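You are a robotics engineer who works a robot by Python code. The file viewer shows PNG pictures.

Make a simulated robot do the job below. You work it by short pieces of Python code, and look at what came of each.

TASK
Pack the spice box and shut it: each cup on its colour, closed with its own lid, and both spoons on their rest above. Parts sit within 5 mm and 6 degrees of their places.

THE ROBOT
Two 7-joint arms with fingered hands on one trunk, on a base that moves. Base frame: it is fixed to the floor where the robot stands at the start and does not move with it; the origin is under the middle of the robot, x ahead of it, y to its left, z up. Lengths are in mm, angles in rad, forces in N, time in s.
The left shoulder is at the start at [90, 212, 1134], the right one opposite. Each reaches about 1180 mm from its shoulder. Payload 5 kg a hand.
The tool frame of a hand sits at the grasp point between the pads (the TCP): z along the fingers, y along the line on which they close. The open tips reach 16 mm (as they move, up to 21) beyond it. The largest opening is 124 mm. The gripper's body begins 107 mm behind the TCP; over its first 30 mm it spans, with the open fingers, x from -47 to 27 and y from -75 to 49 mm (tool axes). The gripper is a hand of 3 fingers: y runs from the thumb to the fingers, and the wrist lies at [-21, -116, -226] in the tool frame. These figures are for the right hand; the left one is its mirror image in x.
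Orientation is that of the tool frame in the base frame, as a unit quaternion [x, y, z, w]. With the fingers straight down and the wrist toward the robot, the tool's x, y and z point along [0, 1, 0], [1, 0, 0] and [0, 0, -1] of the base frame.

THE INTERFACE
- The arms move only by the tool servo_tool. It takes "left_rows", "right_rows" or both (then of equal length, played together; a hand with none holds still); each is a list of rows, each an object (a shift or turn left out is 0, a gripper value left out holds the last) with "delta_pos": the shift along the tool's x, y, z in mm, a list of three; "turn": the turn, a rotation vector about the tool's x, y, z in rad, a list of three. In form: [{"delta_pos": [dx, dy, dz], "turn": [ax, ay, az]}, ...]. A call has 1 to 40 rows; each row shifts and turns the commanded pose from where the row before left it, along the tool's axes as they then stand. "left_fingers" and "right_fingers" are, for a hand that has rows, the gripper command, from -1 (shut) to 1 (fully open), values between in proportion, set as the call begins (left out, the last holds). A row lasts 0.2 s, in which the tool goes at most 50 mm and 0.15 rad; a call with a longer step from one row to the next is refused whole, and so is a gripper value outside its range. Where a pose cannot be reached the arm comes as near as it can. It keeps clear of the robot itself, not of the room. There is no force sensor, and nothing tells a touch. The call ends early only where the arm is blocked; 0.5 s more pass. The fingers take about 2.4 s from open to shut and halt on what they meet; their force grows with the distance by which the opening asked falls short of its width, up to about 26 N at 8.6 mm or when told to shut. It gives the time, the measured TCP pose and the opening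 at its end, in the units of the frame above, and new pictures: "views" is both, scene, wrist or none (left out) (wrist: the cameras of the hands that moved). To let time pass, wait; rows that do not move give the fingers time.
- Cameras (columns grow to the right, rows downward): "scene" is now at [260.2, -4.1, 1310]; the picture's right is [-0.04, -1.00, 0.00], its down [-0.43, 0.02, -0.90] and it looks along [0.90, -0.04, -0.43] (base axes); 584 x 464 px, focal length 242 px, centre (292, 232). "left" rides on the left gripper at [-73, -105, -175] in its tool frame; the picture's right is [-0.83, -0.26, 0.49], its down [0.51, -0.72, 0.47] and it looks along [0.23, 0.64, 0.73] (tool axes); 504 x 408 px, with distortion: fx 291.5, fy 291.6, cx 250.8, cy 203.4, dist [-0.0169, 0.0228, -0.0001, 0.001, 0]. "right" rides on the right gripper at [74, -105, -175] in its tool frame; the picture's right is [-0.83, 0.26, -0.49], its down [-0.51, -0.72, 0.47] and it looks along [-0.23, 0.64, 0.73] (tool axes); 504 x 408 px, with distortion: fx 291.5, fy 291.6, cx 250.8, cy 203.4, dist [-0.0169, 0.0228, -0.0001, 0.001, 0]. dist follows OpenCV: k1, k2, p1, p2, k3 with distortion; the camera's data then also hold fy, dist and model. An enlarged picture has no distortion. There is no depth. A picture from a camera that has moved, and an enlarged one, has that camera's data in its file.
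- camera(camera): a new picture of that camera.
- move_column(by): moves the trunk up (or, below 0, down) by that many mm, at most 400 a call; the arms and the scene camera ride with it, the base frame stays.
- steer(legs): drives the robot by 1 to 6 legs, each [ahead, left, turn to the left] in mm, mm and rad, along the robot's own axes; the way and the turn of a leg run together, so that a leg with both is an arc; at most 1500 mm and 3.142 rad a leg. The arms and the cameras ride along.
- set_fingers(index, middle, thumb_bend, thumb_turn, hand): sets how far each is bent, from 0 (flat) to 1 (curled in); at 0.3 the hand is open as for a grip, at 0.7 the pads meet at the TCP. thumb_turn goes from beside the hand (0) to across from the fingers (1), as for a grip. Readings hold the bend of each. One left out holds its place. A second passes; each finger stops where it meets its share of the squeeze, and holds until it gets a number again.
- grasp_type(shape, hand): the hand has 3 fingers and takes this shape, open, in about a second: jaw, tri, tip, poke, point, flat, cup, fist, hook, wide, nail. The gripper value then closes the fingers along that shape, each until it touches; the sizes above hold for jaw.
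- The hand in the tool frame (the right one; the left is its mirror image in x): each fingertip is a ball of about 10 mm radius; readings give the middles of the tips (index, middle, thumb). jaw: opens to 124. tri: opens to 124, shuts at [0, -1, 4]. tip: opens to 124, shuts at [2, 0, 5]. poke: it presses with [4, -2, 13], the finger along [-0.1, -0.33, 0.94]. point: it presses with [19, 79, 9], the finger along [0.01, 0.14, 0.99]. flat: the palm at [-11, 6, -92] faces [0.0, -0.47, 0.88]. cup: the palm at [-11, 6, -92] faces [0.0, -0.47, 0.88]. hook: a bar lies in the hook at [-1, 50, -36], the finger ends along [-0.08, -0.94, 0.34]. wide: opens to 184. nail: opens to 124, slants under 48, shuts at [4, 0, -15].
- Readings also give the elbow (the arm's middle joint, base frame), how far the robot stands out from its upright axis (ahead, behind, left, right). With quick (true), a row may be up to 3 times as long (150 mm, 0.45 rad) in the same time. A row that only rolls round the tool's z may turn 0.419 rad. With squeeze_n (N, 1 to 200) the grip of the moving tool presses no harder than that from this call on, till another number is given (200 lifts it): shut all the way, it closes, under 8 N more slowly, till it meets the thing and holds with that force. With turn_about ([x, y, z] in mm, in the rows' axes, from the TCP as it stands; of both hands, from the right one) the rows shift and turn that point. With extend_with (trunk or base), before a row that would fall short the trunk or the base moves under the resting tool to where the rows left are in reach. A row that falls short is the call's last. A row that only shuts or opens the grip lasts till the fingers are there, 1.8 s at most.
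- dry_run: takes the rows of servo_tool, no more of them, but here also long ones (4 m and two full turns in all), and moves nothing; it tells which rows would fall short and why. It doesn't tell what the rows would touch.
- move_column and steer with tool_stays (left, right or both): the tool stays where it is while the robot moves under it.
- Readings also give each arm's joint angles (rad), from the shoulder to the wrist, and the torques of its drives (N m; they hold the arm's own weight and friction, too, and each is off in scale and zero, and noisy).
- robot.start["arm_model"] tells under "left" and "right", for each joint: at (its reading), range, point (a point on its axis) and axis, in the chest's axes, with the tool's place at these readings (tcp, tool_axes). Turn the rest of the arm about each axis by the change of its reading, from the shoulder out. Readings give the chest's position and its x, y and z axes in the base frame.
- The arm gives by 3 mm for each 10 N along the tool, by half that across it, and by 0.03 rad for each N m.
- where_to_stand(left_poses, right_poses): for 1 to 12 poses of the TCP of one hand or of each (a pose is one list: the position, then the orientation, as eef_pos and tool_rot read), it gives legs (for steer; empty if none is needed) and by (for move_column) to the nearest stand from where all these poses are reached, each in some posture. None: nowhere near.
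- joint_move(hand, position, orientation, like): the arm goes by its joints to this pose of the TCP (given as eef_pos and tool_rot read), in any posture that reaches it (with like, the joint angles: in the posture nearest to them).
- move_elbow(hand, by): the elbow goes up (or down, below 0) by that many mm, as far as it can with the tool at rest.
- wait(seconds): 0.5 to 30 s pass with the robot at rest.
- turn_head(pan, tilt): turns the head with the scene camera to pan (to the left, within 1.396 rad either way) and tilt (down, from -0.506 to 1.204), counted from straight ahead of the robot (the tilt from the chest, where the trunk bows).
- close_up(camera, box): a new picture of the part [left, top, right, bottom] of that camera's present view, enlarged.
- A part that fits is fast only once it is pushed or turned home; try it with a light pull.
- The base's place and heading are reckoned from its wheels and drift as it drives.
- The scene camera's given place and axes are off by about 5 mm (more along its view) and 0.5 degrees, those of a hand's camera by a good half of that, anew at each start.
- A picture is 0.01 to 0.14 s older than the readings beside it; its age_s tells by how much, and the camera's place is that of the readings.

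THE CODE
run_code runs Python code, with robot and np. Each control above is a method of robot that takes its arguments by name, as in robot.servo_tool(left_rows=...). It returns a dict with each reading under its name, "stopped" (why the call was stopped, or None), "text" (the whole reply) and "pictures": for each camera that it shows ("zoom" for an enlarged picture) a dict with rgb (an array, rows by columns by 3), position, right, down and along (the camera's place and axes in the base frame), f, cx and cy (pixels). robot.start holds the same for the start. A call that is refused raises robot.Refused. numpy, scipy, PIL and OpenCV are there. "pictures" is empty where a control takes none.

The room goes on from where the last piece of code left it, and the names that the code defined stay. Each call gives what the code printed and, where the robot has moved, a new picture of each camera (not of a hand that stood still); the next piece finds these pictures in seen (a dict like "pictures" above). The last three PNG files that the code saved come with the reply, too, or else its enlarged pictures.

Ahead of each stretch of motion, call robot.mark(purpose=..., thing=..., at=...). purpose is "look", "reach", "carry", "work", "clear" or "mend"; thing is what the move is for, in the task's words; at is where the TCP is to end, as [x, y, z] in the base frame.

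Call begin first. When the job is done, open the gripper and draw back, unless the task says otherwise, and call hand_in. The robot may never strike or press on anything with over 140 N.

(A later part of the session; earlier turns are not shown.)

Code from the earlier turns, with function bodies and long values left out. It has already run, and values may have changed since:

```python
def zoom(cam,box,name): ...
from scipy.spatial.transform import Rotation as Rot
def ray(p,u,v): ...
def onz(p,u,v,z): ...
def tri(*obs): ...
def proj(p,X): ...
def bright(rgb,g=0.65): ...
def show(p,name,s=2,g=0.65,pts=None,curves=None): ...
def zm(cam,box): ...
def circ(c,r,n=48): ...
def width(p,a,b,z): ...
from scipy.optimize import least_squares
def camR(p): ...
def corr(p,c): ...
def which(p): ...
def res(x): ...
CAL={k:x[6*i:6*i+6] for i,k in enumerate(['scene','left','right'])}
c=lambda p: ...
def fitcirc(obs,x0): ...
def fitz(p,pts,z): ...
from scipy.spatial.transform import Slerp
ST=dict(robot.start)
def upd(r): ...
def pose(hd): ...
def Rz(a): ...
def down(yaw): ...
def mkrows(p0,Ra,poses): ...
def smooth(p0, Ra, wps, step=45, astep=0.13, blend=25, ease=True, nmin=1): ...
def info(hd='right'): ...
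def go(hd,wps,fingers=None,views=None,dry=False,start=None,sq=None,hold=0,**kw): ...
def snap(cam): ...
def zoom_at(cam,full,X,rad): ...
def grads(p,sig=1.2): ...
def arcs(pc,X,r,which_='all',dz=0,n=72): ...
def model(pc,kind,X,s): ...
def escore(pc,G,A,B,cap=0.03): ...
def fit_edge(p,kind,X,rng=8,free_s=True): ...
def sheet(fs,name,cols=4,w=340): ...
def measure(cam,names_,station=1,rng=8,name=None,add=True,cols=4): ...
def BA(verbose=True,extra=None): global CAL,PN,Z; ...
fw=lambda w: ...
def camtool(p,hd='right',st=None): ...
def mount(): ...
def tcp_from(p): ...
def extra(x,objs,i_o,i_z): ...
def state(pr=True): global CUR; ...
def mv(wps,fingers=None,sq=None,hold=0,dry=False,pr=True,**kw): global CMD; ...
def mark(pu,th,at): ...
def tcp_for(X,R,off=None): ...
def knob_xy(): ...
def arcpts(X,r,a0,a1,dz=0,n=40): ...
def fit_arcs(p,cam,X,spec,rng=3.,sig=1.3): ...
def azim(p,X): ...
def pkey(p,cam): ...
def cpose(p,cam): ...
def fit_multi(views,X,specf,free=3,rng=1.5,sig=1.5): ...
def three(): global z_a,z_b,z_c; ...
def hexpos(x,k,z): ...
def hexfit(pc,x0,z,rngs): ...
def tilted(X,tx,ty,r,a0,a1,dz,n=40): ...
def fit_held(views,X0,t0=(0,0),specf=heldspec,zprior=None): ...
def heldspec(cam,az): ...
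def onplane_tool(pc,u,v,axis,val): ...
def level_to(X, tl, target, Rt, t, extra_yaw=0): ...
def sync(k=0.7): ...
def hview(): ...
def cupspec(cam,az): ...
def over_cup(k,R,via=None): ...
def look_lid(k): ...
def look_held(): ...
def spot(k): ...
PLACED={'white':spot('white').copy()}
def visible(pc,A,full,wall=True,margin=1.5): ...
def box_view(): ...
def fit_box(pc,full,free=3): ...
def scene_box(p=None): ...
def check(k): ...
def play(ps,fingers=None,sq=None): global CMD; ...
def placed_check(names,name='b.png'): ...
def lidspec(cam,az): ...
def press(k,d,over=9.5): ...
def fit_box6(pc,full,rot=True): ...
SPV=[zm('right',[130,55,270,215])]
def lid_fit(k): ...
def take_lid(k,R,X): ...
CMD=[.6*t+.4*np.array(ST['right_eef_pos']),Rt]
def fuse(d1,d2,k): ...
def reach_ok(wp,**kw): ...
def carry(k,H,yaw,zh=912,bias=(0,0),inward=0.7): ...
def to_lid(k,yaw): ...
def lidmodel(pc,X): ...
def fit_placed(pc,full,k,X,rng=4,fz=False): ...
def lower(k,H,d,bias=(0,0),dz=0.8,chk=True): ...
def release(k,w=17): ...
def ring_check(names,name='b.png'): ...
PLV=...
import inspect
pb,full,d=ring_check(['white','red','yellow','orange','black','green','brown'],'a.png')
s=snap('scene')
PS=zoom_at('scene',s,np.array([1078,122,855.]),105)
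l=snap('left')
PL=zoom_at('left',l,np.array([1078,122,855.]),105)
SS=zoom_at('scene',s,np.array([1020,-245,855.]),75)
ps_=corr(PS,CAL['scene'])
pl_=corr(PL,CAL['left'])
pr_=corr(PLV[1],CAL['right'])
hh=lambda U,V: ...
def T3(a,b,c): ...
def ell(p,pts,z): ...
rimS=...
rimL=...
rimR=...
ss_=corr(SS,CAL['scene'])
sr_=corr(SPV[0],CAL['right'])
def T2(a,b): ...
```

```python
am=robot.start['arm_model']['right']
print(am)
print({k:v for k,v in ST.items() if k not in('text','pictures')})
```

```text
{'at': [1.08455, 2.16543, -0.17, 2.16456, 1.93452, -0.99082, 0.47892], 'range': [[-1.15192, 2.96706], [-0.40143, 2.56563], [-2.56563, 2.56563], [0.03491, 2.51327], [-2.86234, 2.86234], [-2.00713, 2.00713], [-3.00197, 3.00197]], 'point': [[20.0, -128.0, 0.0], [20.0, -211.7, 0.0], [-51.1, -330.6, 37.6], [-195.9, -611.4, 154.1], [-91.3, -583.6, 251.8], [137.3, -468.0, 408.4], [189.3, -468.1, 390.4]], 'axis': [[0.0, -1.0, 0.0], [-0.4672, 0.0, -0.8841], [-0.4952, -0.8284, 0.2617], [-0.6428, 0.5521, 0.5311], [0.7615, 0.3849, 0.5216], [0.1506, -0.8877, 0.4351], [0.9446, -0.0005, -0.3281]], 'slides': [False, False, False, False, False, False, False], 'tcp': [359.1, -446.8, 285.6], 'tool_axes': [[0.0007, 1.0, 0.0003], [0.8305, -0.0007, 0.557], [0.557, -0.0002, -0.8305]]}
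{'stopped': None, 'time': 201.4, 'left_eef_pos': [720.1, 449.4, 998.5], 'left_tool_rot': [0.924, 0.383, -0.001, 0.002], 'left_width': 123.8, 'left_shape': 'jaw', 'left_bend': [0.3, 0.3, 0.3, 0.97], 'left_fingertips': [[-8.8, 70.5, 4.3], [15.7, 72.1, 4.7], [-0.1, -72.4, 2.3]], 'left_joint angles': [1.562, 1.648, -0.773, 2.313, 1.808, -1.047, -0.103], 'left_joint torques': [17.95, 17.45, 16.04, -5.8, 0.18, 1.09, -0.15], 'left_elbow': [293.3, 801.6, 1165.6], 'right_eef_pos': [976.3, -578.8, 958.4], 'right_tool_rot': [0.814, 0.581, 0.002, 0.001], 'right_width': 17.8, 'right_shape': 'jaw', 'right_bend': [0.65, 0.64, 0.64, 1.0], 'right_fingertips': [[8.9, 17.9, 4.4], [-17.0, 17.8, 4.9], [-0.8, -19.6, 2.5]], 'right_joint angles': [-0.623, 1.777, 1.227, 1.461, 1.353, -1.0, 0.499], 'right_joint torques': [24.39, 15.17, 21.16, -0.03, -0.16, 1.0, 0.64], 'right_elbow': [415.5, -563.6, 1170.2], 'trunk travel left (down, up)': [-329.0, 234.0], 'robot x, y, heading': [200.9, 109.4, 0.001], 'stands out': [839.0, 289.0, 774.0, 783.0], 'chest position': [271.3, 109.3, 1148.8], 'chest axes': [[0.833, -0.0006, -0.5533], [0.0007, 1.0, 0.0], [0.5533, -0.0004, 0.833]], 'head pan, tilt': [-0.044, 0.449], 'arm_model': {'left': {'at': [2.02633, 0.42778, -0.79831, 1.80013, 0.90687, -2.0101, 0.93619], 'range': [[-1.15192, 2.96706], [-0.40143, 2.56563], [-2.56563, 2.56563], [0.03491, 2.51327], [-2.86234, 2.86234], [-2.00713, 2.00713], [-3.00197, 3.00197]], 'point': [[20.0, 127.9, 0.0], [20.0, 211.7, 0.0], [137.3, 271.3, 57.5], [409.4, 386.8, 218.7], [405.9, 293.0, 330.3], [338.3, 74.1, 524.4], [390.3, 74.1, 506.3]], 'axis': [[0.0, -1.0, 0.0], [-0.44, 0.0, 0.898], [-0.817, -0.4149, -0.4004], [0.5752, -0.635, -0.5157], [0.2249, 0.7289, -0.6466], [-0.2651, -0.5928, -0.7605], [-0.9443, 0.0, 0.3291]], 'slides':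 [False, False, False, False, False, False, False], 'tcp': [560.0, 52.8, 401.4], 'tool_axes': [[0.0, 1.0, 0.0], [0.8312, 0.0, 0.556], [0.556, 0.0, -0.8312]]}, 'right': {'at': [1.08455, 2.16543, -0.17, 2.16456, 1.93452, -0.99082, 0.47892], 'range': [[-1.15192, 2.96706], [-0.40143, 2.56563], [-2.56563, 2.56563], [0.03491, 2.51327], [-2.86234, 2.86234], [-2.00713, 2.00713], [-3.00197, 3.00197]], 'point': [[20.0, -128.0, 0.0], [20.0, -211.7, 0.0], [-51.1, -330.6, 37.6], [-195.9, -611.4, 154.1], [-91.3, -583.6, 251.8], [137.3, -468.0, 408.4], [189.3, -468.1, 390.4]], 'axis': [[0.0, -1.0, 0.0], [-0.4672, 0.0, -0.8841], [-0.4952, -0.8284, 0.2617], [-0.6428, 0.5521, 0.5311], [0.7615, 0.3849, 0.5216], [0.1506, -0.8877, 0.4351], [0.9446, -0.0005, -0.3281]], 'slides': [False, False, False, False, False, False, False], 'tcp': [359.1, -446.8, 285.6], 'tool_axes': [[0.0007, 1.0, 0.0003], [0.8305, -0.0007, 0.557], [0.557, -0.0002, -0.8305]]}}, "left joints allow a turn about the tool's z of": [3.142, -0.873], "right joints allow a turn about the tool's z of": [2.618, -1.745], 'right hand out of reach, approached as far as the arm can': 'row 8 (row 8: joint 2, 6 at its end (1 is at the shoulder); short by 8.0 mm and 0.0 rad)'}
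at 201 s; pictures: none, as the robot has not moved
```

```python
AM=robot.start['arm_model']
CHP=np.array(ST['chest position']);CHR=np.array(ST['chest axes']).T
def fk(q,hand='right'):
    a=AM[hand];R=np.eye(3);t=np.zeros(3);pts=[];axs=[]
    for i in range(7):
        p=R@np.array(a['point'][i])+t;ax=R@np.array(a['axis'][i]);ax/=np.linalg.norm(ax)
        Q=Rot.from_rotvec(ax*(q[i]-a['at'][i])).as_matrix()
        R=Q@R;t=Q@(t-p)+p;pts.append(CHR@p+CHP);axs.append(CHR@ax)
    return CHR@(R@np.array(a['tcp'])+t)+CHP,CHR@R@np.array(a['tool_axes']).T,np.array(pts),np.array(axs)
q0=np.array(ST['right_joint angles']);p,R,pts,_=fk(q0);print(p,R,pts)
def ik(pos,Rg,qs,hand='right',m=0.03,ez=None):
    rg=np.array(AM[hand]['range']);lo=rg[:,0]+m;hi=rg[:,1]-m
    def f(q):
        p,R,pts,_=fk(q,hand)
        return np.r_[p-pos,300*Rot.from_matrix(R@Rg.T).as_rotvec(),0.3*(q-qs),0.05*max(0,pts[3][2]-(ez or 1300))]
    s=least_squares(f,np.clip(qs,lo+1e-3,hi-1e-3),bounds=(lo,hi));return s.x,np.linalg.norm(s.fun[:6])
def sweep(pos,y0=-20):
    q,e=ik(np.array(pos,float),down(y0),q0)
    for sg in(-1,1):
        qq=q.copy()
        for y in range(y0,sg*181,sg*10):
            qq,e=ik(np.array(pos,float),down(y),qq)
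            if y%30==0 or e>1: print(y,np.round(qq,2),round(e,1),np.round(fk(qq)[2][3]))
            if e>1: break
for n,pos in [('spoonN',(980,-243,862)),('spoonF',(1080,-256,862)),('plateA',(1080,82,865)),('plateB',(1085,170,865)),('box',(1014,-540,920))]:
    print(n);sweep(pos)
```

```text
[ 974.768 -579.231  958.447] [[ 0.325  0.946  0.005]
 [ 0.946 -0.325  0.004]
 [ 0.005  0.004 -1.   ]] [[ 287.87   -18.712 1137.734]
 [ 287.812 -102.412 1137.734]
 [ 315.227 -242.936 1148.114]
 [ 414.289 -563.831 1172.672]
 [ 558.027 -587.767 1177.842]
 [ 857.168 -562.663 1183.441]
 [ 888.735 -573.329 1139.647]]
spoonN
-30 [-0.8   2.09  1.23  1.91  0.94 -1.29  1.52] 0.0 [ 552. -501. 1174.]
-60 [-0.82  2.22  1.25  1.83  1.02 -1.61  1.98] 0.0 [ 601. -464. 1177.]
-90 [-0.87  2.33  1.3   1.66  1.2  -1.86  2.39] 0.0 [ 641. -425. 1170.]
-120 [-0.86  2.43  1.27  1.46  1.47 -1.98  2.79] 0.0 [ 670. -390. 1173.]
-140 [-0.7   2.54  0.94  1.3   1.86 -1.85  2.97] 11.4 [ 686. -351. 1234.]
0 [-0.79  2.    1.22  1.88  1.08 -0.94  0.94] 0.0 [ 515. -524. 1170.]
30 [-0.83  1.98  1.27  1.76  1.55 -0.76  0.08] 0.0 [ 507. -529. 1161.]
60 [-0.95  2.03  1.41  1.57  2.02 -0.93 -0.76] 0.0 [ 532. -516. 1141.]
90 [-1.    2.15  1.49  1.36  2.21 -1.27 -1.33] 0.0 [ 578. -484. 1129.]
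120 [-1.01  2.29  1.5   1.18  2.22 -1.62 -1.78] 0.0 [ 628. -440. 1126.]
150 [-1.    2.4   1.47  1.09  2.12 -1.88 -2.22] 0.0 [ 665. -398. 1130.]
180 [-0.9   2.48  1.29  1.12  2.01 -1.98 -2.68] 0.0 [ 685. -370. 1161.]
spoonF
-30 [-0.82  2.24  1.23  1.6   1.02 -1.17  1.4 ] 0.0 [ 608. -457. 1178.]
-60 [-0.84  2.36  1.24  1.51  1.06 -1.5   1.84] 0.0 [ 649. -415. 1180.]
-90 [-0.88  2.49  1.27  1.31  1.2  -1.76  2.2 ] 0.0 [ 687. -367. 1170.]
-110 [-1.01  2.54  1.5   1.17  1.17 -1.98  2.41] 5.4 [ 701. -346. 1125.]
0 [-0.83  2.16  1.25  1.58  1.21 -0.86  0.77] 0.0 [ 580. -481. 1171.]
30 [-0.93  2.15  1.38  1.43  1.7  -0.79 -0.12] 0.0 [ 578. -484. 1147.]
60 [-1.04  2.23  1.56  1.2   2.05 -1.06 -0.9 ] 0.0 [ 608. -459. 1118.]
90 [-1.07  2.39  1.62  0.91  2.17 -1.44 -1.47] 0.0 [ 660. -404. 1108.]
120 [-1.04  2.54  1.57  0.69  2.15 -1.76 -1.97] 10.5 [ 701. -346. 1114.]
plateA
-20 [-1.06  2.54  1.57  1.72  0.84 -1.36  1.53] 59.2 [ 700. -346. 1104.]
-20 [-1.06  2.54  1.57  1.72  0.84 -1.36  1.53] 59.2 [ 700. -346. 1104.]
plateB
-20 [-1.08  2.54  1.57  1.78  0.81 -1.27  1.6 ] 121.4 [ 699. -346. 1099.]
-20 [-1.08  2.54  1.57  1.78  0.81 -1.27  1.6 ] 121.4 [ 699. -346. 1099.]
box
-30 [-0.68  1.89  1.19  1.46  1.2  -1.02  0.86] 0.0 [ 464. -547. 1178.]
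-60 [-0.69  1.98  1.17  1.45  1.06 -1.32  1.42] 0.0 [ 504. -528. 1190.]
-90 [-0.72  2.12  1.17  1.31  1.12 -1.61  1.84] 0.0 [ 558. -494. 1197.]
-120 [-0.78  2.26  1.2   1.05  1.27 -1.84  2.18] 0.0 [ 613. -451. 1191.]
-150 [-0.82  2.43  1.11  0.67  1.54 -1.98  2.47] 0.0 [ 668. -391. 1185.]
-170 [-0.79  2.54  0.76  0.47  1.99 -1.98  2.66] 11.4 [ 692. -355. 1190.]
0 [-0.74  1.86  1.26  1.35  1.61 -0.87  0.07] 0.0 [ 456. -551. 1169.]
30 [-0.86  1.93  1.4   1.12  2.06 -1.03 -0.75] 0.0 [ 489. -538. 1157.]
60 [-0.93  2.1   1.49  0.78  2.25 -1.41 -1.37] 0.0 [ 559. -498. 1148.]
90 [-0.96  2.43  1.39  0.16  2.3  -1.88 -2.04] 5.8 [ 673. -388. 1142.]
at 201 s; pictures: none, as the robot has not moved
```

```python
def pose(p,y): return [*map(float,p),*map(float,Rot.from_matrix(down(y)).as_quat())]
for y in(-20,0,20,40,60,80,100):
    r=robot.where_to_stand(right_poses=[pose((1082,126,866),y)]);print('plate',y,r['text'][:200])
for y in(-20,0,20,40,60):
    r=robot.where_to_stand(right_poses=[pose((874,146,880),y)]);print('cover',y,r['text'][:200])
for y in(-20,0,20,40,60,80,100):
    q,e=ik(np.array((1082,126,866.)),down(y),np.array([-1,2.4,1.5,1.4,1.2,-.9,.5]));q2,e2=ik(np.array((874,146,880.)),down(y),np.array([-1,2.4,1.5,1.4,1.2,-.9,.5]))
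    print(y,np.round(q,2),round(e,1),np.round(q2,2),round(e2,1))
```

```text
plate -20 legs: []
by: 0.0
plate 0 legs: []
by: 0.0
plate 20 legs: []
by: 0.0
plate 40 legs: []
by: 0.0
plate 60 legs: [[75.0, 0.0, 0.0]]
by: 0.0
plate 80 legs: [[75.0, 0.0, 0.0]]
by: 0.0
plate 100 legs: [[75.0, 0.0, 0.0]]
by: -200.0
cover -20 legs: []
by: 0.0
cover 0 legs: []
by: 0.0
cover 20 legs: []
by: 0.0
cover 40 legs: []
by: 0.0
cover 60 legs: []
by: 0.0
-20 [-1.07  2.54  1.57  1.75  0.83 -1.32  1.57] 89.7 [-1.06  2.54  1.57  2.15  0.87 -1.64  1.84] 54.5
0 [-1.07  2.54  1.57  1.71  0.87 -1.14  1.25] 63.4 [-1.06  2.54  1.57  2.13  0.85 -1.49  1.55] 23.7
20 [-1.07  2.54  1.57  1.65  1.02 -0.97  0.86] 44.7 [-1.02  2.52  1.54  2.1   0.91 -1.29  1.23] 0.0
40 [-1.06  2.54  1.57  1.58  1.28 -0.84  0.37] 37.7 [-1.    2.47  1.52  2.06  1.07 -1.04  0.83] 0.0
60 [-1.06  2.54  1.57  1.5   1.61 -0.8  -0.18] 44.1 [-1.    2.45  1.51  1.98  1.35 -0.89  0.32] 0.0
80 [-1.06  2.54  1.57  1.44  1.9  -0.87 -0.69] 62.2 [-1.09  2.47  1.63  1.88  1.63 -0.96 -0.23] 0.0
100 [-1.05  2.54  1.57  1.41  2.07 -0.99 -1.09] 88.2 [-1.12  2.53  1.68  1.76  1.86 -1.11 -0.7 ] 0.0
at 201 s; pictures: scene
```

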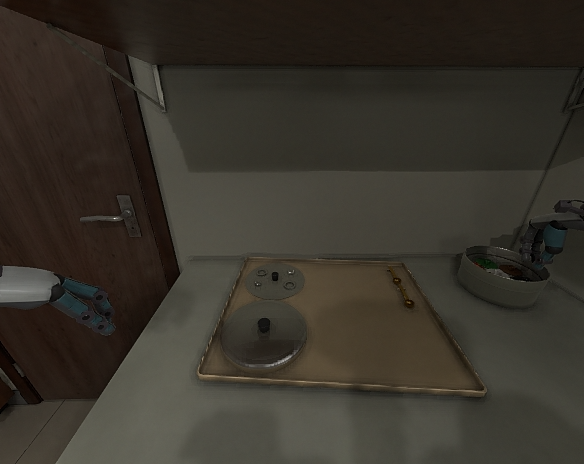

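```python
s=snap('scene');t,Rt=tcp_from(CUR)
hs=corr(zoom_at('scene',s,t+[0,0,15],45),CAL['scene']);show(hs,'a.png',g=.5,pts=[t+Rt@np.array(v) for v in ST['right_fingertips']])
hr=corr(zm('right',[195,150,345,330]),CAL['right']);show(hr,'b.png',g=.5,pts=[t+Rt@np.array(v) for v in ST['right_fingertips']])
print(t,ST['right_fingertips'])
l=snap('left');hl=zoom_at('left',l,t,60)
if hl is not None: hl=corr(hl,CAL['left']);show(hl,'c.png',g=.5)
```

```text
[ 975.538 -580.302  958.239] [[8.9, 17.9, 4.4], [-17.0, 17.8, 4.9], [-0.8, -19.6, 2.5]]
at 201 s; pictures: a.png, b.png
```

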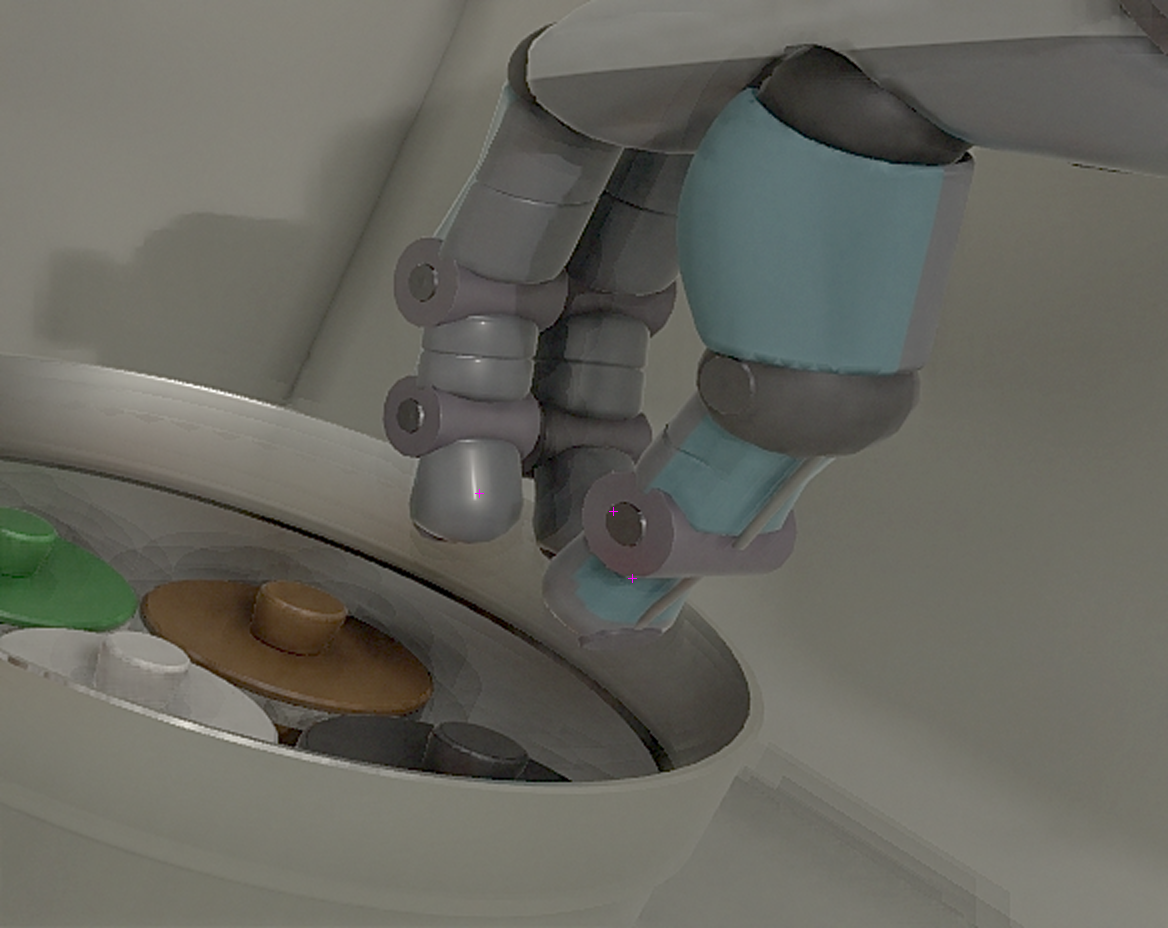

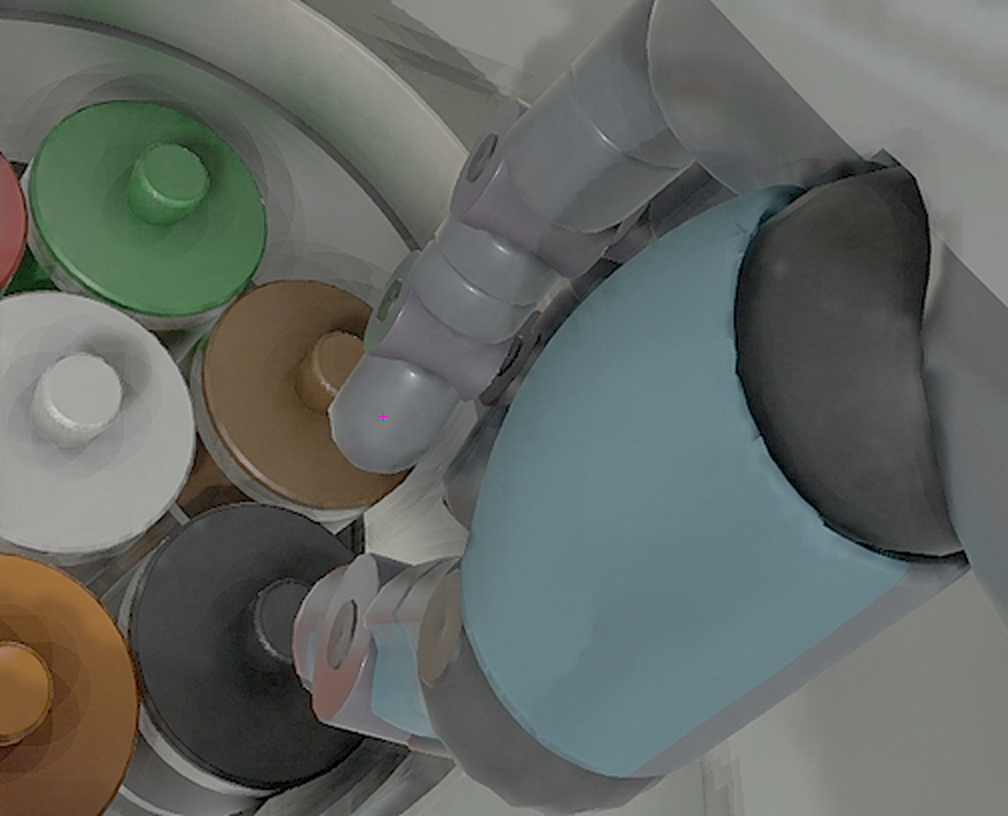

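```python
for n,a,b in [('idx hub1',(410,415),(390,299)),('idx hub2',(423,283),(482,158)),('thumb hub1',(624,524),(343,635)),('thumb hub2',(727,388),(438,632)),('idx tip',(466,492),(386,418))]:
    X,e=tri((hs,*hh(*a)),(hr,*hh(*b)));print(n,np.round(Rt.T@(X-t),1),e)
def rng_yaw(pos,dy,dx=0,y0=0):
    pos=np.array(pos,float)-[dx,dy,0]
    q,e=ik(pos,down(y0),q0)
    if e>1: return ('short',round(e))
    out=[]
    for sg in(-1,1):
        qq=q.copy();last=y0
        for y in range(y0,sg*181,sg*10):
            qq,e=ik(pos,down(y),qq)
            if e>1: break
            last=y
        out.append(last)
    return out
for dx,dy in((0,100),(0,140),(0,180),(50,140)):
    print(dx,dy,[(n,rng_yaw(pos,dy,dx,20)) for n,pos in [('spN',(980,-243,862)),('spF',(1080,-256,862)),('knob',(1082,126,866)),('cover',(874,146,880)),('box',(1014,-540,920))]])
```

```text
idx hub1 [18.7 32.7 -6.3] [0.4, 0.4]
idx hub2 [ 21.1  44.1 -35.4] [0.14, 0.14]
thumb hub1 [ 11.3 -29.9 -15.4] [1.0, 1.0]
thumb hub2 [ 15.7 -43.5 -55.9] [0.77, 0.77]
idx tip [ 8.7 19.6  6. ] [1.23, 1.23]
0 100 [('spN', [-150, 180]), ('spF', [-120, 100]), ('knob', [0, 70]), ('cover', [-30, 140]), ('box', [-140, 40])]
0 140 [('spN', [-160, 180]), ('spF', [-130, 90]), ('knob', [-20, 80]), ('cover', [-50, 160]), ('box', [-130, 30])]
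0 180 [('spN', [-160, 170]), ('spF', [-130, 80]), ('knob', [-30, 90]), ('cover', [-70, 180]), ('box', [-120, 20])]
50 140 [('spN', [-150, 180]), ('spF', [-160, 130]), ('knob', [-30, 100]), ('cover', [-50, 180]), ('box', [-150, 50])]
at 201 s; pictures: none, as the robot has not moved
```

```python
def cont(pos,y,dy,dx=0,m=0.03):
    pos=np.array(pos,float)-[dx,dy,0];q=q0.copy()
    for yy in np.linspace(-20,y,8): q,e=ik(pos,down(yy),q,m=m)
    rg=np.array(AM['right']['range']);mg=np.minimum(q-rg[:,0],rg[:,1]-q)
    return round(e,1),int(np.argmin(mg))+1,round(mg.min(),2)
for dy in(0,50,70,90,110):
    print('dy',dy,'knob',[(y,cont((1082,126,z),y,dy)) for y,z in((30,866),(40,866),(40,960),(50,866))])
    for a in(-150,-140,-130):
        o=[]
        for y in(a,a+180):
            for z in(922,975):
                o.append(cont((1014+44*np.cos(np.radians(y)),-540+44*np.sin(np.radians(y)),z),y,dy))
        print('   ',a,o)
print(robot.dry_run(right_rows=mkrows(CMD[0],CMD[1],[(np.array([1020,-300,1000.]),down(10)),(np.array([1082,126,930.]),down(40)),(np.array([1082,126,866.]),down(40))]))['text'])
st=robot.start['pictures'];print(st.keys());show(st['scene'],'a.png',g=.55)
```

```text
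dy 0 knob [(30, (np.float64(39.6), 2, np.float64(0.03))), (40, (np.float64(37.7), 2, np.float64(0.03))), (40, (np.float64(37.1), 2, np.float64(0.03))), (50, (np.float64(39.2), 2, np.float64(0.03)))]
    -150 [(np.float64(0.0), 6, np.float64(0.03)), (np.float64(0.0), 6, np.float64(0.03)), (np.float64(0.0), 1, np.float64(0.26)), (np.float64(0.0), 1, np.float64(0.33))]
    -140 [(np.float64(0.0), 6, np.float64(0.03)), (np.float64(0.0), 6, np.float64(0.03)), (np.float64(0.0), 1, np.float64(0.23)), (np.float64(0.0), 1, np.float64(0.31))]
    -130 [(np.float64(0.0), 6, np.float64(0.1)), (np.float64(0.0), 6, np.float64(0.04)), (np.float64(0.0), 1, np.float64(0.22)), (np.float64(0.0), 1, np.float64(0.29))]
dy 50 knob [(30, (np.float64(7.8), 2, np.float64(0.03))), (40, (np.float64(6.9), 2, np.float64(0.03))), (40, (np.float64(6.9), 2, np.float64(0.03))), (50, (np.float64(9.6), 2, np.float64(0.03)))]
    -150 [(np.float64(0.0), 6, np.float64(0.03)), (np.float64(0.0), 6, np.float64(0.03)), (np.float64(0.0), 1, np.float64(0.23)), (np.float64(0.0), 1, np.float64(0.31))]
    -140 [(np.float64(0.0), 6, np.float64(0.08)), (np.float64(0.0), 6, np.float64(0.03)), (np.float64(0.0), 1, np.float64(0.21)), (np.float64(0.0), 1, np.float64(0.29))]
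    -130 [(np.float64(0.0), 6, np.float64(0.16)), (np.float64(0.0), 6, np.float64(0.1)), (np.float64(0.0), 1, np.float64(0.2)), (np.float64(0.0), 1, np.float64(0.27))]
dy 70 knob [(30, (np.float64(0.0), 2, np.float64(0.04))), (40, (np.float64(0.0), 2, np.float64(0.04))), (40, (np.float64(0.0), 2, np.float64(0.04))), (50, (np.float64(0.0), 2, np.float64(0.03)))]
    -150 [(np.float64(0.0), 6, np.float64(0.04)), (np.float64(0.0), 6, np.float64(0.03)), (np.float64(0.0), 1, np.float64(0.22)), (np.float64(0.0), 1, np.float64(0.3))]
    -140 [(np.float64(0.0), 6, np.float64(0.11)), (np.float64(0.0), 6, np.float64(0.05)), (np.float64(0.0), 1, np.float64(0.2)), (np.float64(0.0), 1, np.float64(0.28))]
    -130 [(np.float64(0.0), 6, np.float64(0.18)), (np.float64(0.0), 6, np.float64(0.12)), (np.float64(0.0), 1, np.float64(0.19)), (np.float64(0.0), 1, np.float64(0.27))]
dy 90 knob [(30, (np.float64(0.0), 2, np.float64(0.07))), (40, (np.float64(0.0), 1, np.float64(0.06))), (40, (np.float64(0.0), 2, np.float64(0.07))), (50, (np.float64(0.0), 1, np.float64(0.03)))]
    -150 [(np.float64(0.0), 6, np.float64(0.07)), (np.float64(0.0), 6, np.float64(0.03)), (np.float64(0.0), 1, np.float64(0.2)), (np.float64(0.0), 1, np.float64(0.28))]
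    -140 [(np.float64(0.0), 6, np.float64(0.13)), (np.float64(0.0), 6, np.float64(0.08)), (np.float64(0.0), 1, np.float64(0.19)), (np.float64(0.0), 1, np.float64(0.27))]
    -130 [(np.float64(0.0), 6, np.float64(0.21)), (np.float64(0.0), 6, np.float64(0.15)), (np.float64(0.0), 1, np.float64(0.18)), (np.float64(0.0), 1, np.float64(0.26))]
dy 110 knob [(30, (np.float64(0.0), 1, np.float64(0.08))), (40, (np.float64(0.0), 1, np.float64(0.06))), (40, (np.float64(0.0), 2, np.float64(0.1))), (50, (np.float64(0.0), 1, np.float64(0.03)))]
    -150 [(np.float64(0.0), 6, np.float64(0.1)), (np.float64(0.2), 2, np.float64(0.06)), (np.float64(0.0), 1, np.float64(0.19)), (np.float64(0.0), 1, np.float64(0.27))]
    -140 [(np.float64(0.0), 6, np.float64(0.16)), (np.float64(0.0), 6, np.float64(0.11)), (np.float64(0.0), 1, np.float64(0.18)), (np.float64(0.0), 1, np.float64(0.26))]
    -130 [(np.float64(0.0), 6, np.float64(0.24)), (np.float64(0.0), 6, np.float64(0.18)), (np.float64(5.6), 4, np.float64(0.12)), (np.float64(7.2), 4, np.float64(0.12))]
right hand would fall short: row 2, 3 (row 2: joint 2 at its end (1 is at the shoulder); short by 40.0 mm and 0.052 rad; another posture of the arm reaches the last pose; with extend_with the robot looks for a place from which the rows are in reach)
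right fingertips at the last pose, as now bent (base frame): [[1089.0, 145.0, 862.0], [1105.0, 126.0, 862.0], [1066.0, 114.0, 864.0]]
dict_keys(['scene', 'right', 'left'])
at 201 s; pictures: scene, a.png
```

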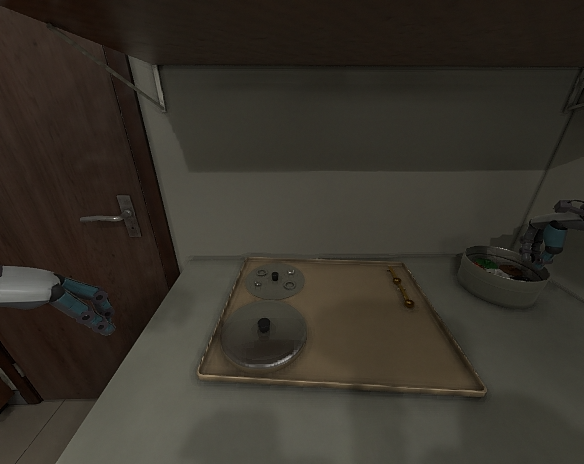

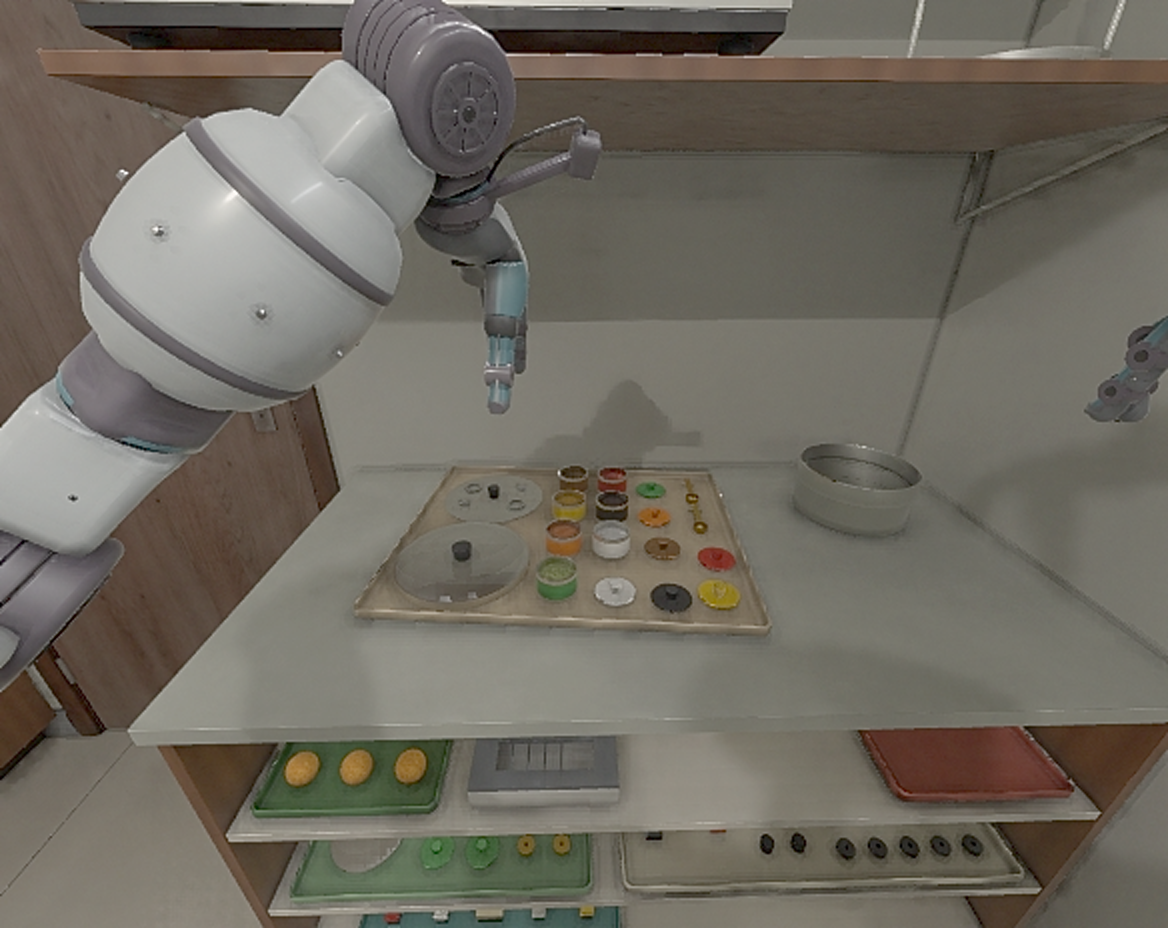

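```python
print(cont((1082,126,866),40,80,25),cont((1082,126,866),30,80,25),[cont((1014+44*np.cos(np.radians(y)),-540+44*np.sin(np.radians(y)),z),y,80,25) for y in(-135,45) for z in(922,975)])
print(onz(st['scene'],200,361,843),onz(st['scene'],500,355,843))
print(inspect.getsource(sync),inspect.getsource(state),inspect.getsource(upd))
mark('reach','spoon rest',[1082,126,866])
r=upd(robot.steer(legs=[[25,80,0]]));print(r['stopped'],ST['robot x, y, heading'],ST['right_eef_pos'],ST['chest position'],ST['stands out'])
```

```text
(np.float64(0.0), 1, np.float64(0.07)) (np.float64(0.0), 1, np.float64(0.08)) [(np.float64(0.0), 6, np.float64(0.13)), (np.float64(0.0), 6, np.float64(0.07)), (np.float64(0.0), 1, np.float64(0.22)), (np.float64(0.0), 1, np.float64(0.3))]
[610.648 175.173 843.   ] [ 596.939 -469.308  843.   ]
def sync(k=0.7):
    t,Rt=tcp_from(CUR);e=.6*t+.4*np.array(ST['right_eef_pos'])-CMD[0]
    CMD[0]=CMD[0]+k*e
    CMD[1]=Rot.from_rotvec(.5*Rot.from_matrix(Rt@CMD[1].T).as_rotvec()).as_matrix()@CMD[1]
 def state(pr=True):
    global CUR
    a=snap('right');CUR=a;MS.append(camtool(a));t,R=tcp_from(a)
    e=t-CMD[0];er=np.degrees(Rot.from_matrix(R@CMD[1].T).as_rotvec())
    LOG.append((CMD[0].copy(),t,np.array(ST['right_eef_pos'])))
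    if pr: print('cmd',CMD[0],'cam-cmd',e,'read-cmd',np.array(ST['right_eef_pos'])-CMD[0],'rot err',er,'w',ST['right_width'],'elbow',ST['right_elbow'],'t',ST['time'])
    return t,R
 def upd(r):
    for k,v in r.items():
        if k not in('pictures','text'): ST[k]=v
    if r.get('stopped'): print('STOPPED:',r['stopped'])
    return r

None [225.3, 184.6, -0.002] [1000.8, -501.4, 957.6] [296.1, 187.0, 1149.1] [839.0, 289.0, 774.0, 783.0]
at 203 s; pictures: scene, right, left
```

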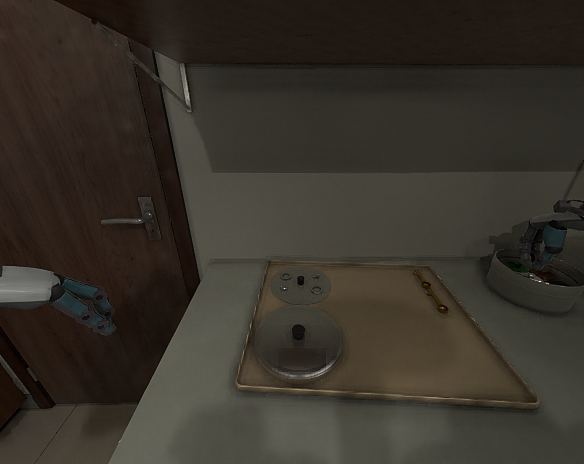

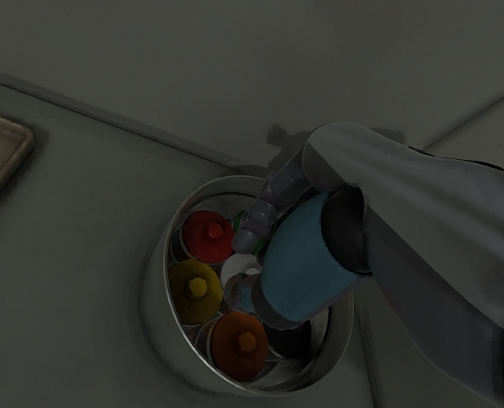

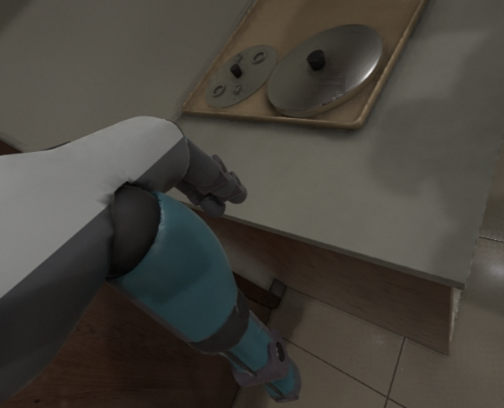

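```python
CHP2=np.array(ST['chest position']);CHR2=np.array(ST['chest axes']).T
dyaw=np.degrees(np.arctan2(CHR2[1,0],CHR2[0,0])-np.arctan2(CHR[1,0],CHR[0,0]));print(dyaw,ST['chest axes'])
CMD=[Rz(dyaw)@(CMD[0]-CHP)+CHP2*[1,1,0]+[0,0,CHP[2]],Rz(dyaw)@CMD[1]]
CHP,CHR=CHP2,CHR2
state()
pb,full,d=ring_check(['white','red','yellow','orange','black'],'a.png')
s=snap('scene');PS2=corr(zoom_at('scene',s,np.array([1082,126,855.]),100),CAL['scene'])
l=snap('left');PL2=corr(zoom_at('left',l,np.array([1082,126,855.]),100),CAL['left'])
PC=np.array([1082.5,125.6,847.7])
cur=[circ(PC,93,90),circ(PC+[0,0,21.2],10.5,20),circ(PC+[-35.6,-44,5.2],16,24),circ(PC+[35.6,44,5.2],16,24)]
show(PS2,'b.png',g=.5,curves=cur);show(PL2,'c.png',g=.5,curves=cur)
```

```text
4.953720757218314e-06 [[0.8331, -0.0006, -0.5532], [0.0009, 1.0, 0.0004], [0.5532, -0.0009, 0.8331]]
cmd [1001.208 -501.831  956.289] cam-cmd [-2.149  0.309  1.462] read-cmd [-0.408  0.431  1.311] rot err [ 0.012 -0.111  0.005] w 17.8 elbow [442.7, -483.4, 1175.9] t 203.4
box [-0.487 -0.544  0.2  ] [ 0.168 -0.053 -0.094] 218
white hidden
red [ 1.291 -1.47 ] 87
yellow [ 2.444 -0.458] 31
orange [ 0.575 -3.6  ] 82
black [ 0.373 -1.255] 65
at 203 s; pictures: a.png, b.png, c.png
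```

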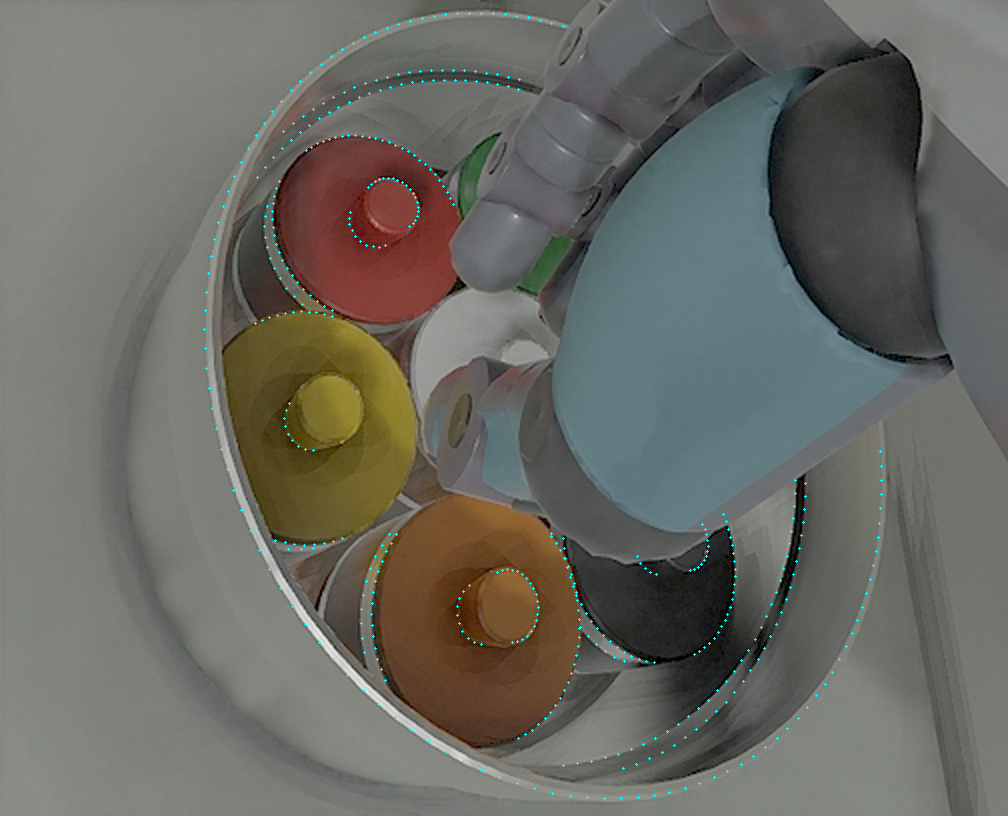

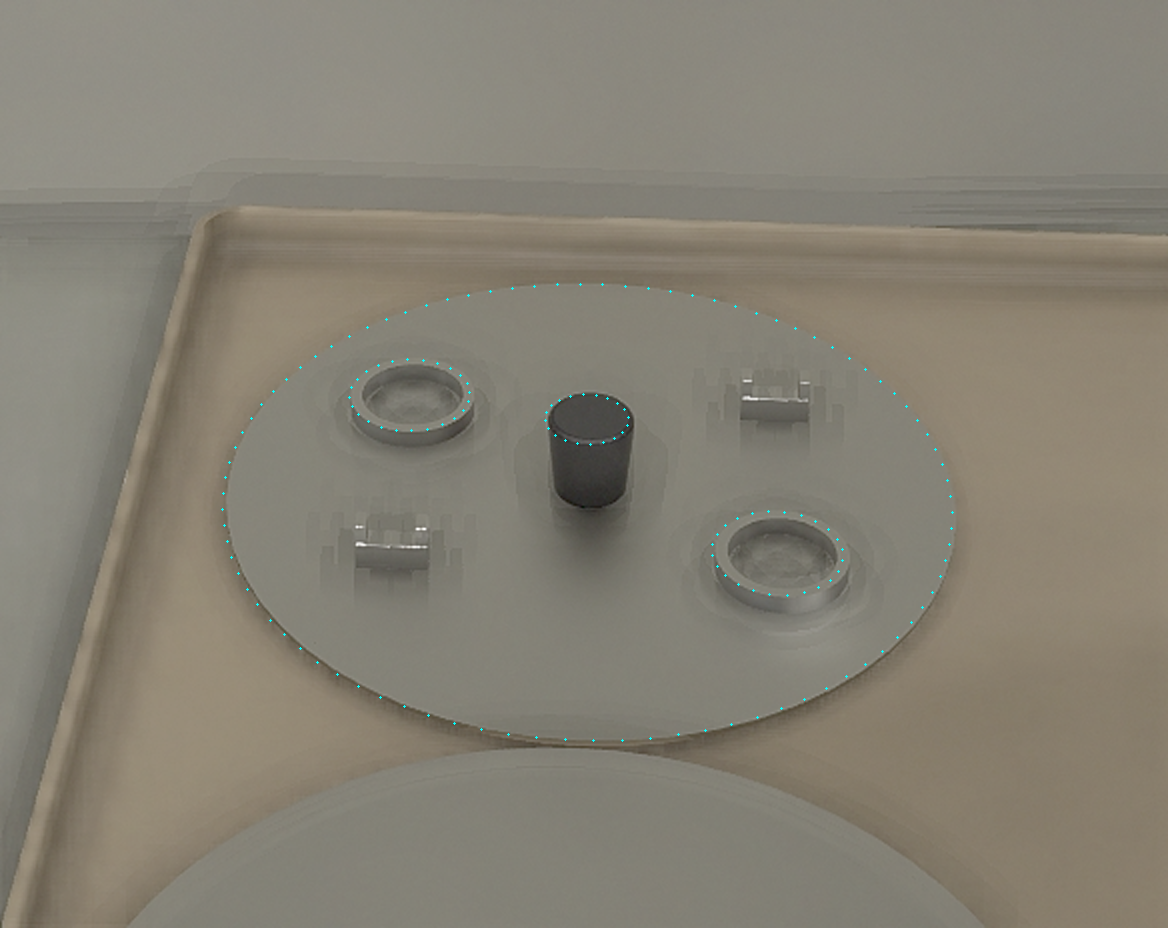

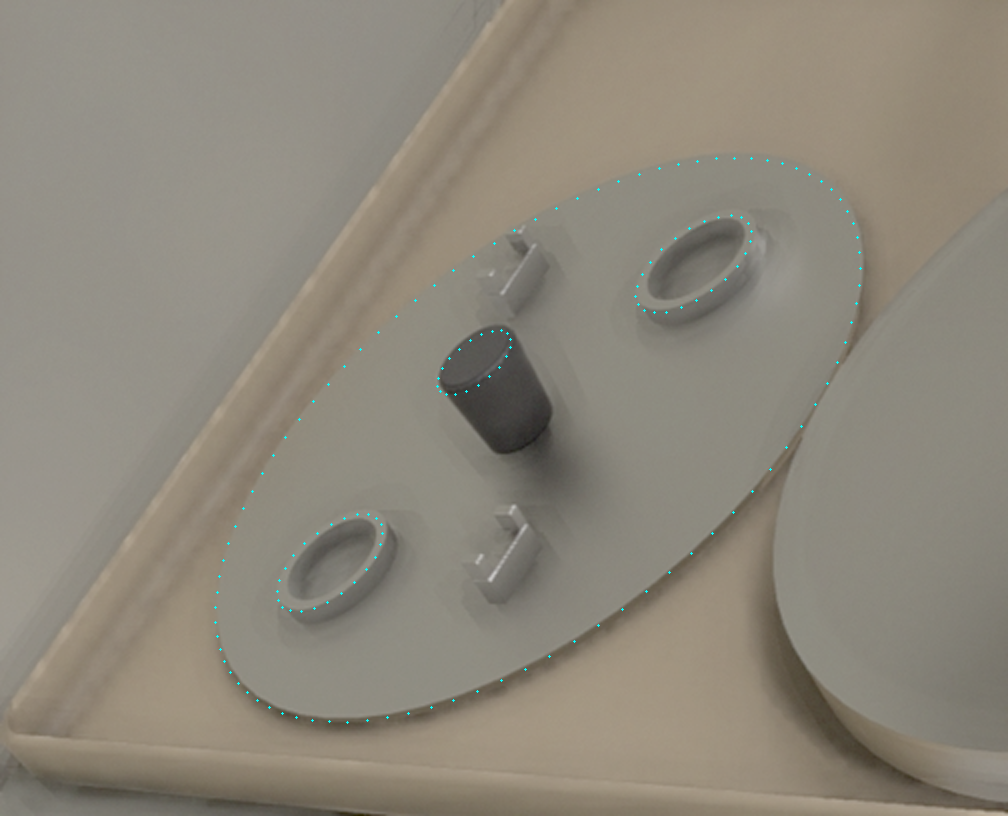

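```python
R=down(35)
PC=np.array([1082.5,125.0,847.7])
KP=np.array([-3.8,1.0,18.2])
g=tcp_for(PC,R,KP);print(g)
sl=Slerp([0,1],Rot.from_matrix([CMD[1],R]))
wp=[(CMD[0]+[4,40,18],sl(.06).as_matrix()),(np.array([1070,20,955.]),sl(.9).as_matrix()),(g+[0,0,62],R),(g+[0,0,38],R)]
assert reach_ok(wp+[(g,R)],step=42,blend=30)
mark('reach','spoon rest',g)
mv(wp,fingers=fw(36),step=42,blend=30)
print(ST['right_joint angles'],ST['stands out'])
full=corr(snap('right'),CAL['right'])
def zbox(full,pts,m=4):
    q=proj(full,pts);return [max(0,q[:,0].min()-m),max(0,q[:,1].min()-m),min(504,q[:,0].max()+m),min(408,q[:,1].max()+m)]
pp=corr(zm('right',zbox(full,circ(PC,95))),CAL['right'])
cur=[circ(PC,93,90),circ(PC+[0,0,21.2],10.5,20),circ(PC+[-35.6,-44,5.2],16,24),circ(PC+[35.6,44,5.2],16,24)]
show(pp,'a.png',g=.5,curves=cur)
```

```text
[1079.501  127.539  865.9  ]
cmd [1079.501  127.539  903.9  ] cam-cmd [-0.366  0.906  1.459] read-cmd [-1.501 -0.839  0.7  ] rot err [-0.091 -0.151 -0.15 ] w 36.8 elbow [710.1, -285.3, 1206.0] t 207.4
[-0.801, 2.492, 1.288, 1.623, 1.431, -0.796, 0.464] [933.0, 288.0, 774.0, 563.0]
at 207 s; pictures: scene, right, a.png
```

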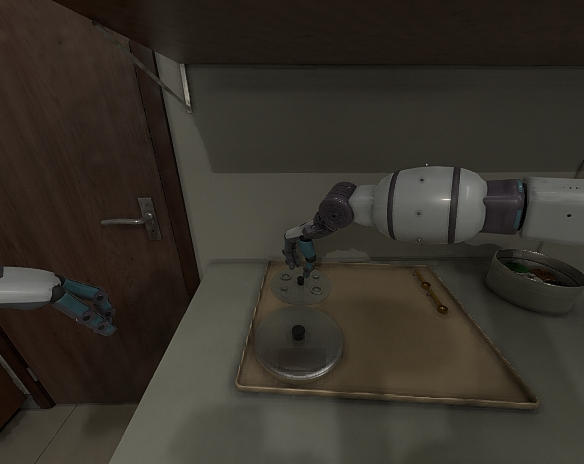

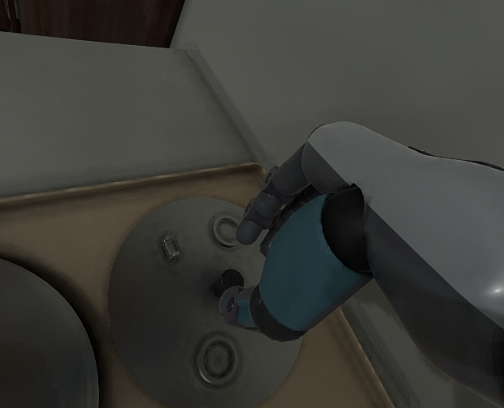

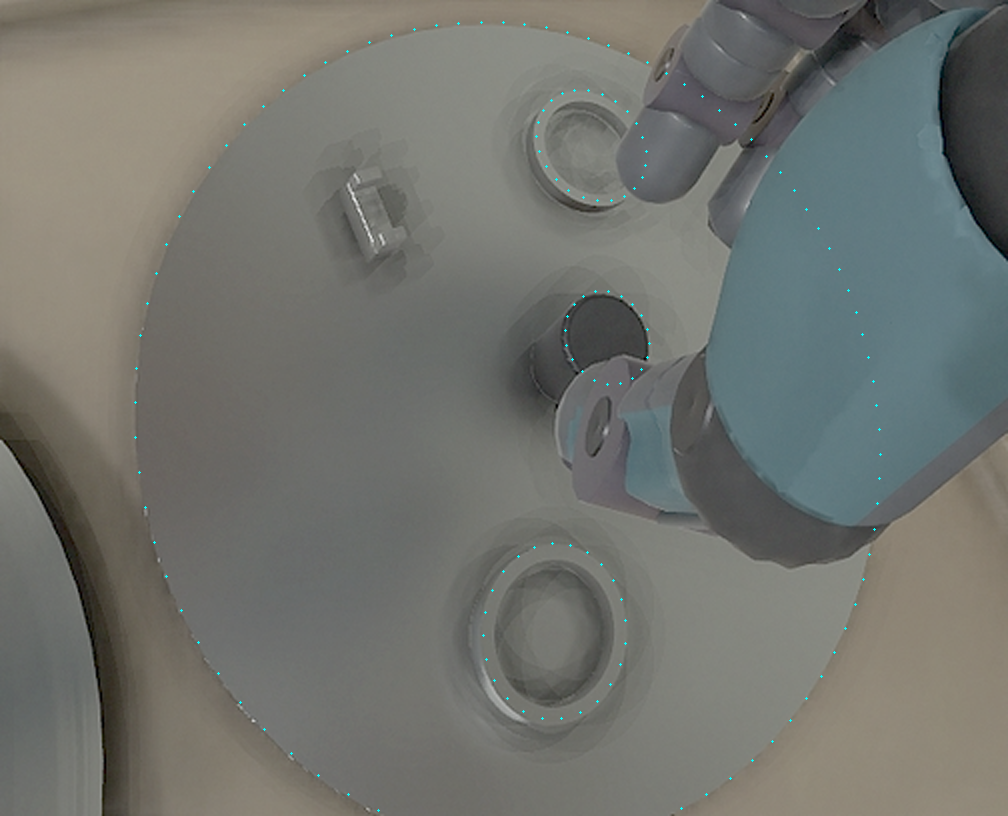

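```python
PP1=pp;FULL1=full
NB=PC+[-26,46,6]
pn=corr(zm('right',zbox(full,np.vstack([circ(NB,22),circ(NB+[0,0,6],22)]))),CAL['right']);show(pn,'a.png',g=.55)
s=snap('scene');sn=corr(zoom_at('scene',s,NB,25),CAL['scene']);show(sn,'b.png',g=.55)
l=snap('left');ln=corr(zoom_at('left',l,NB,25),CAL['left']);show(ln,'c.png',g=.55)
```

```text
at 207 s; pictures: a.png, b.png, c.png
```

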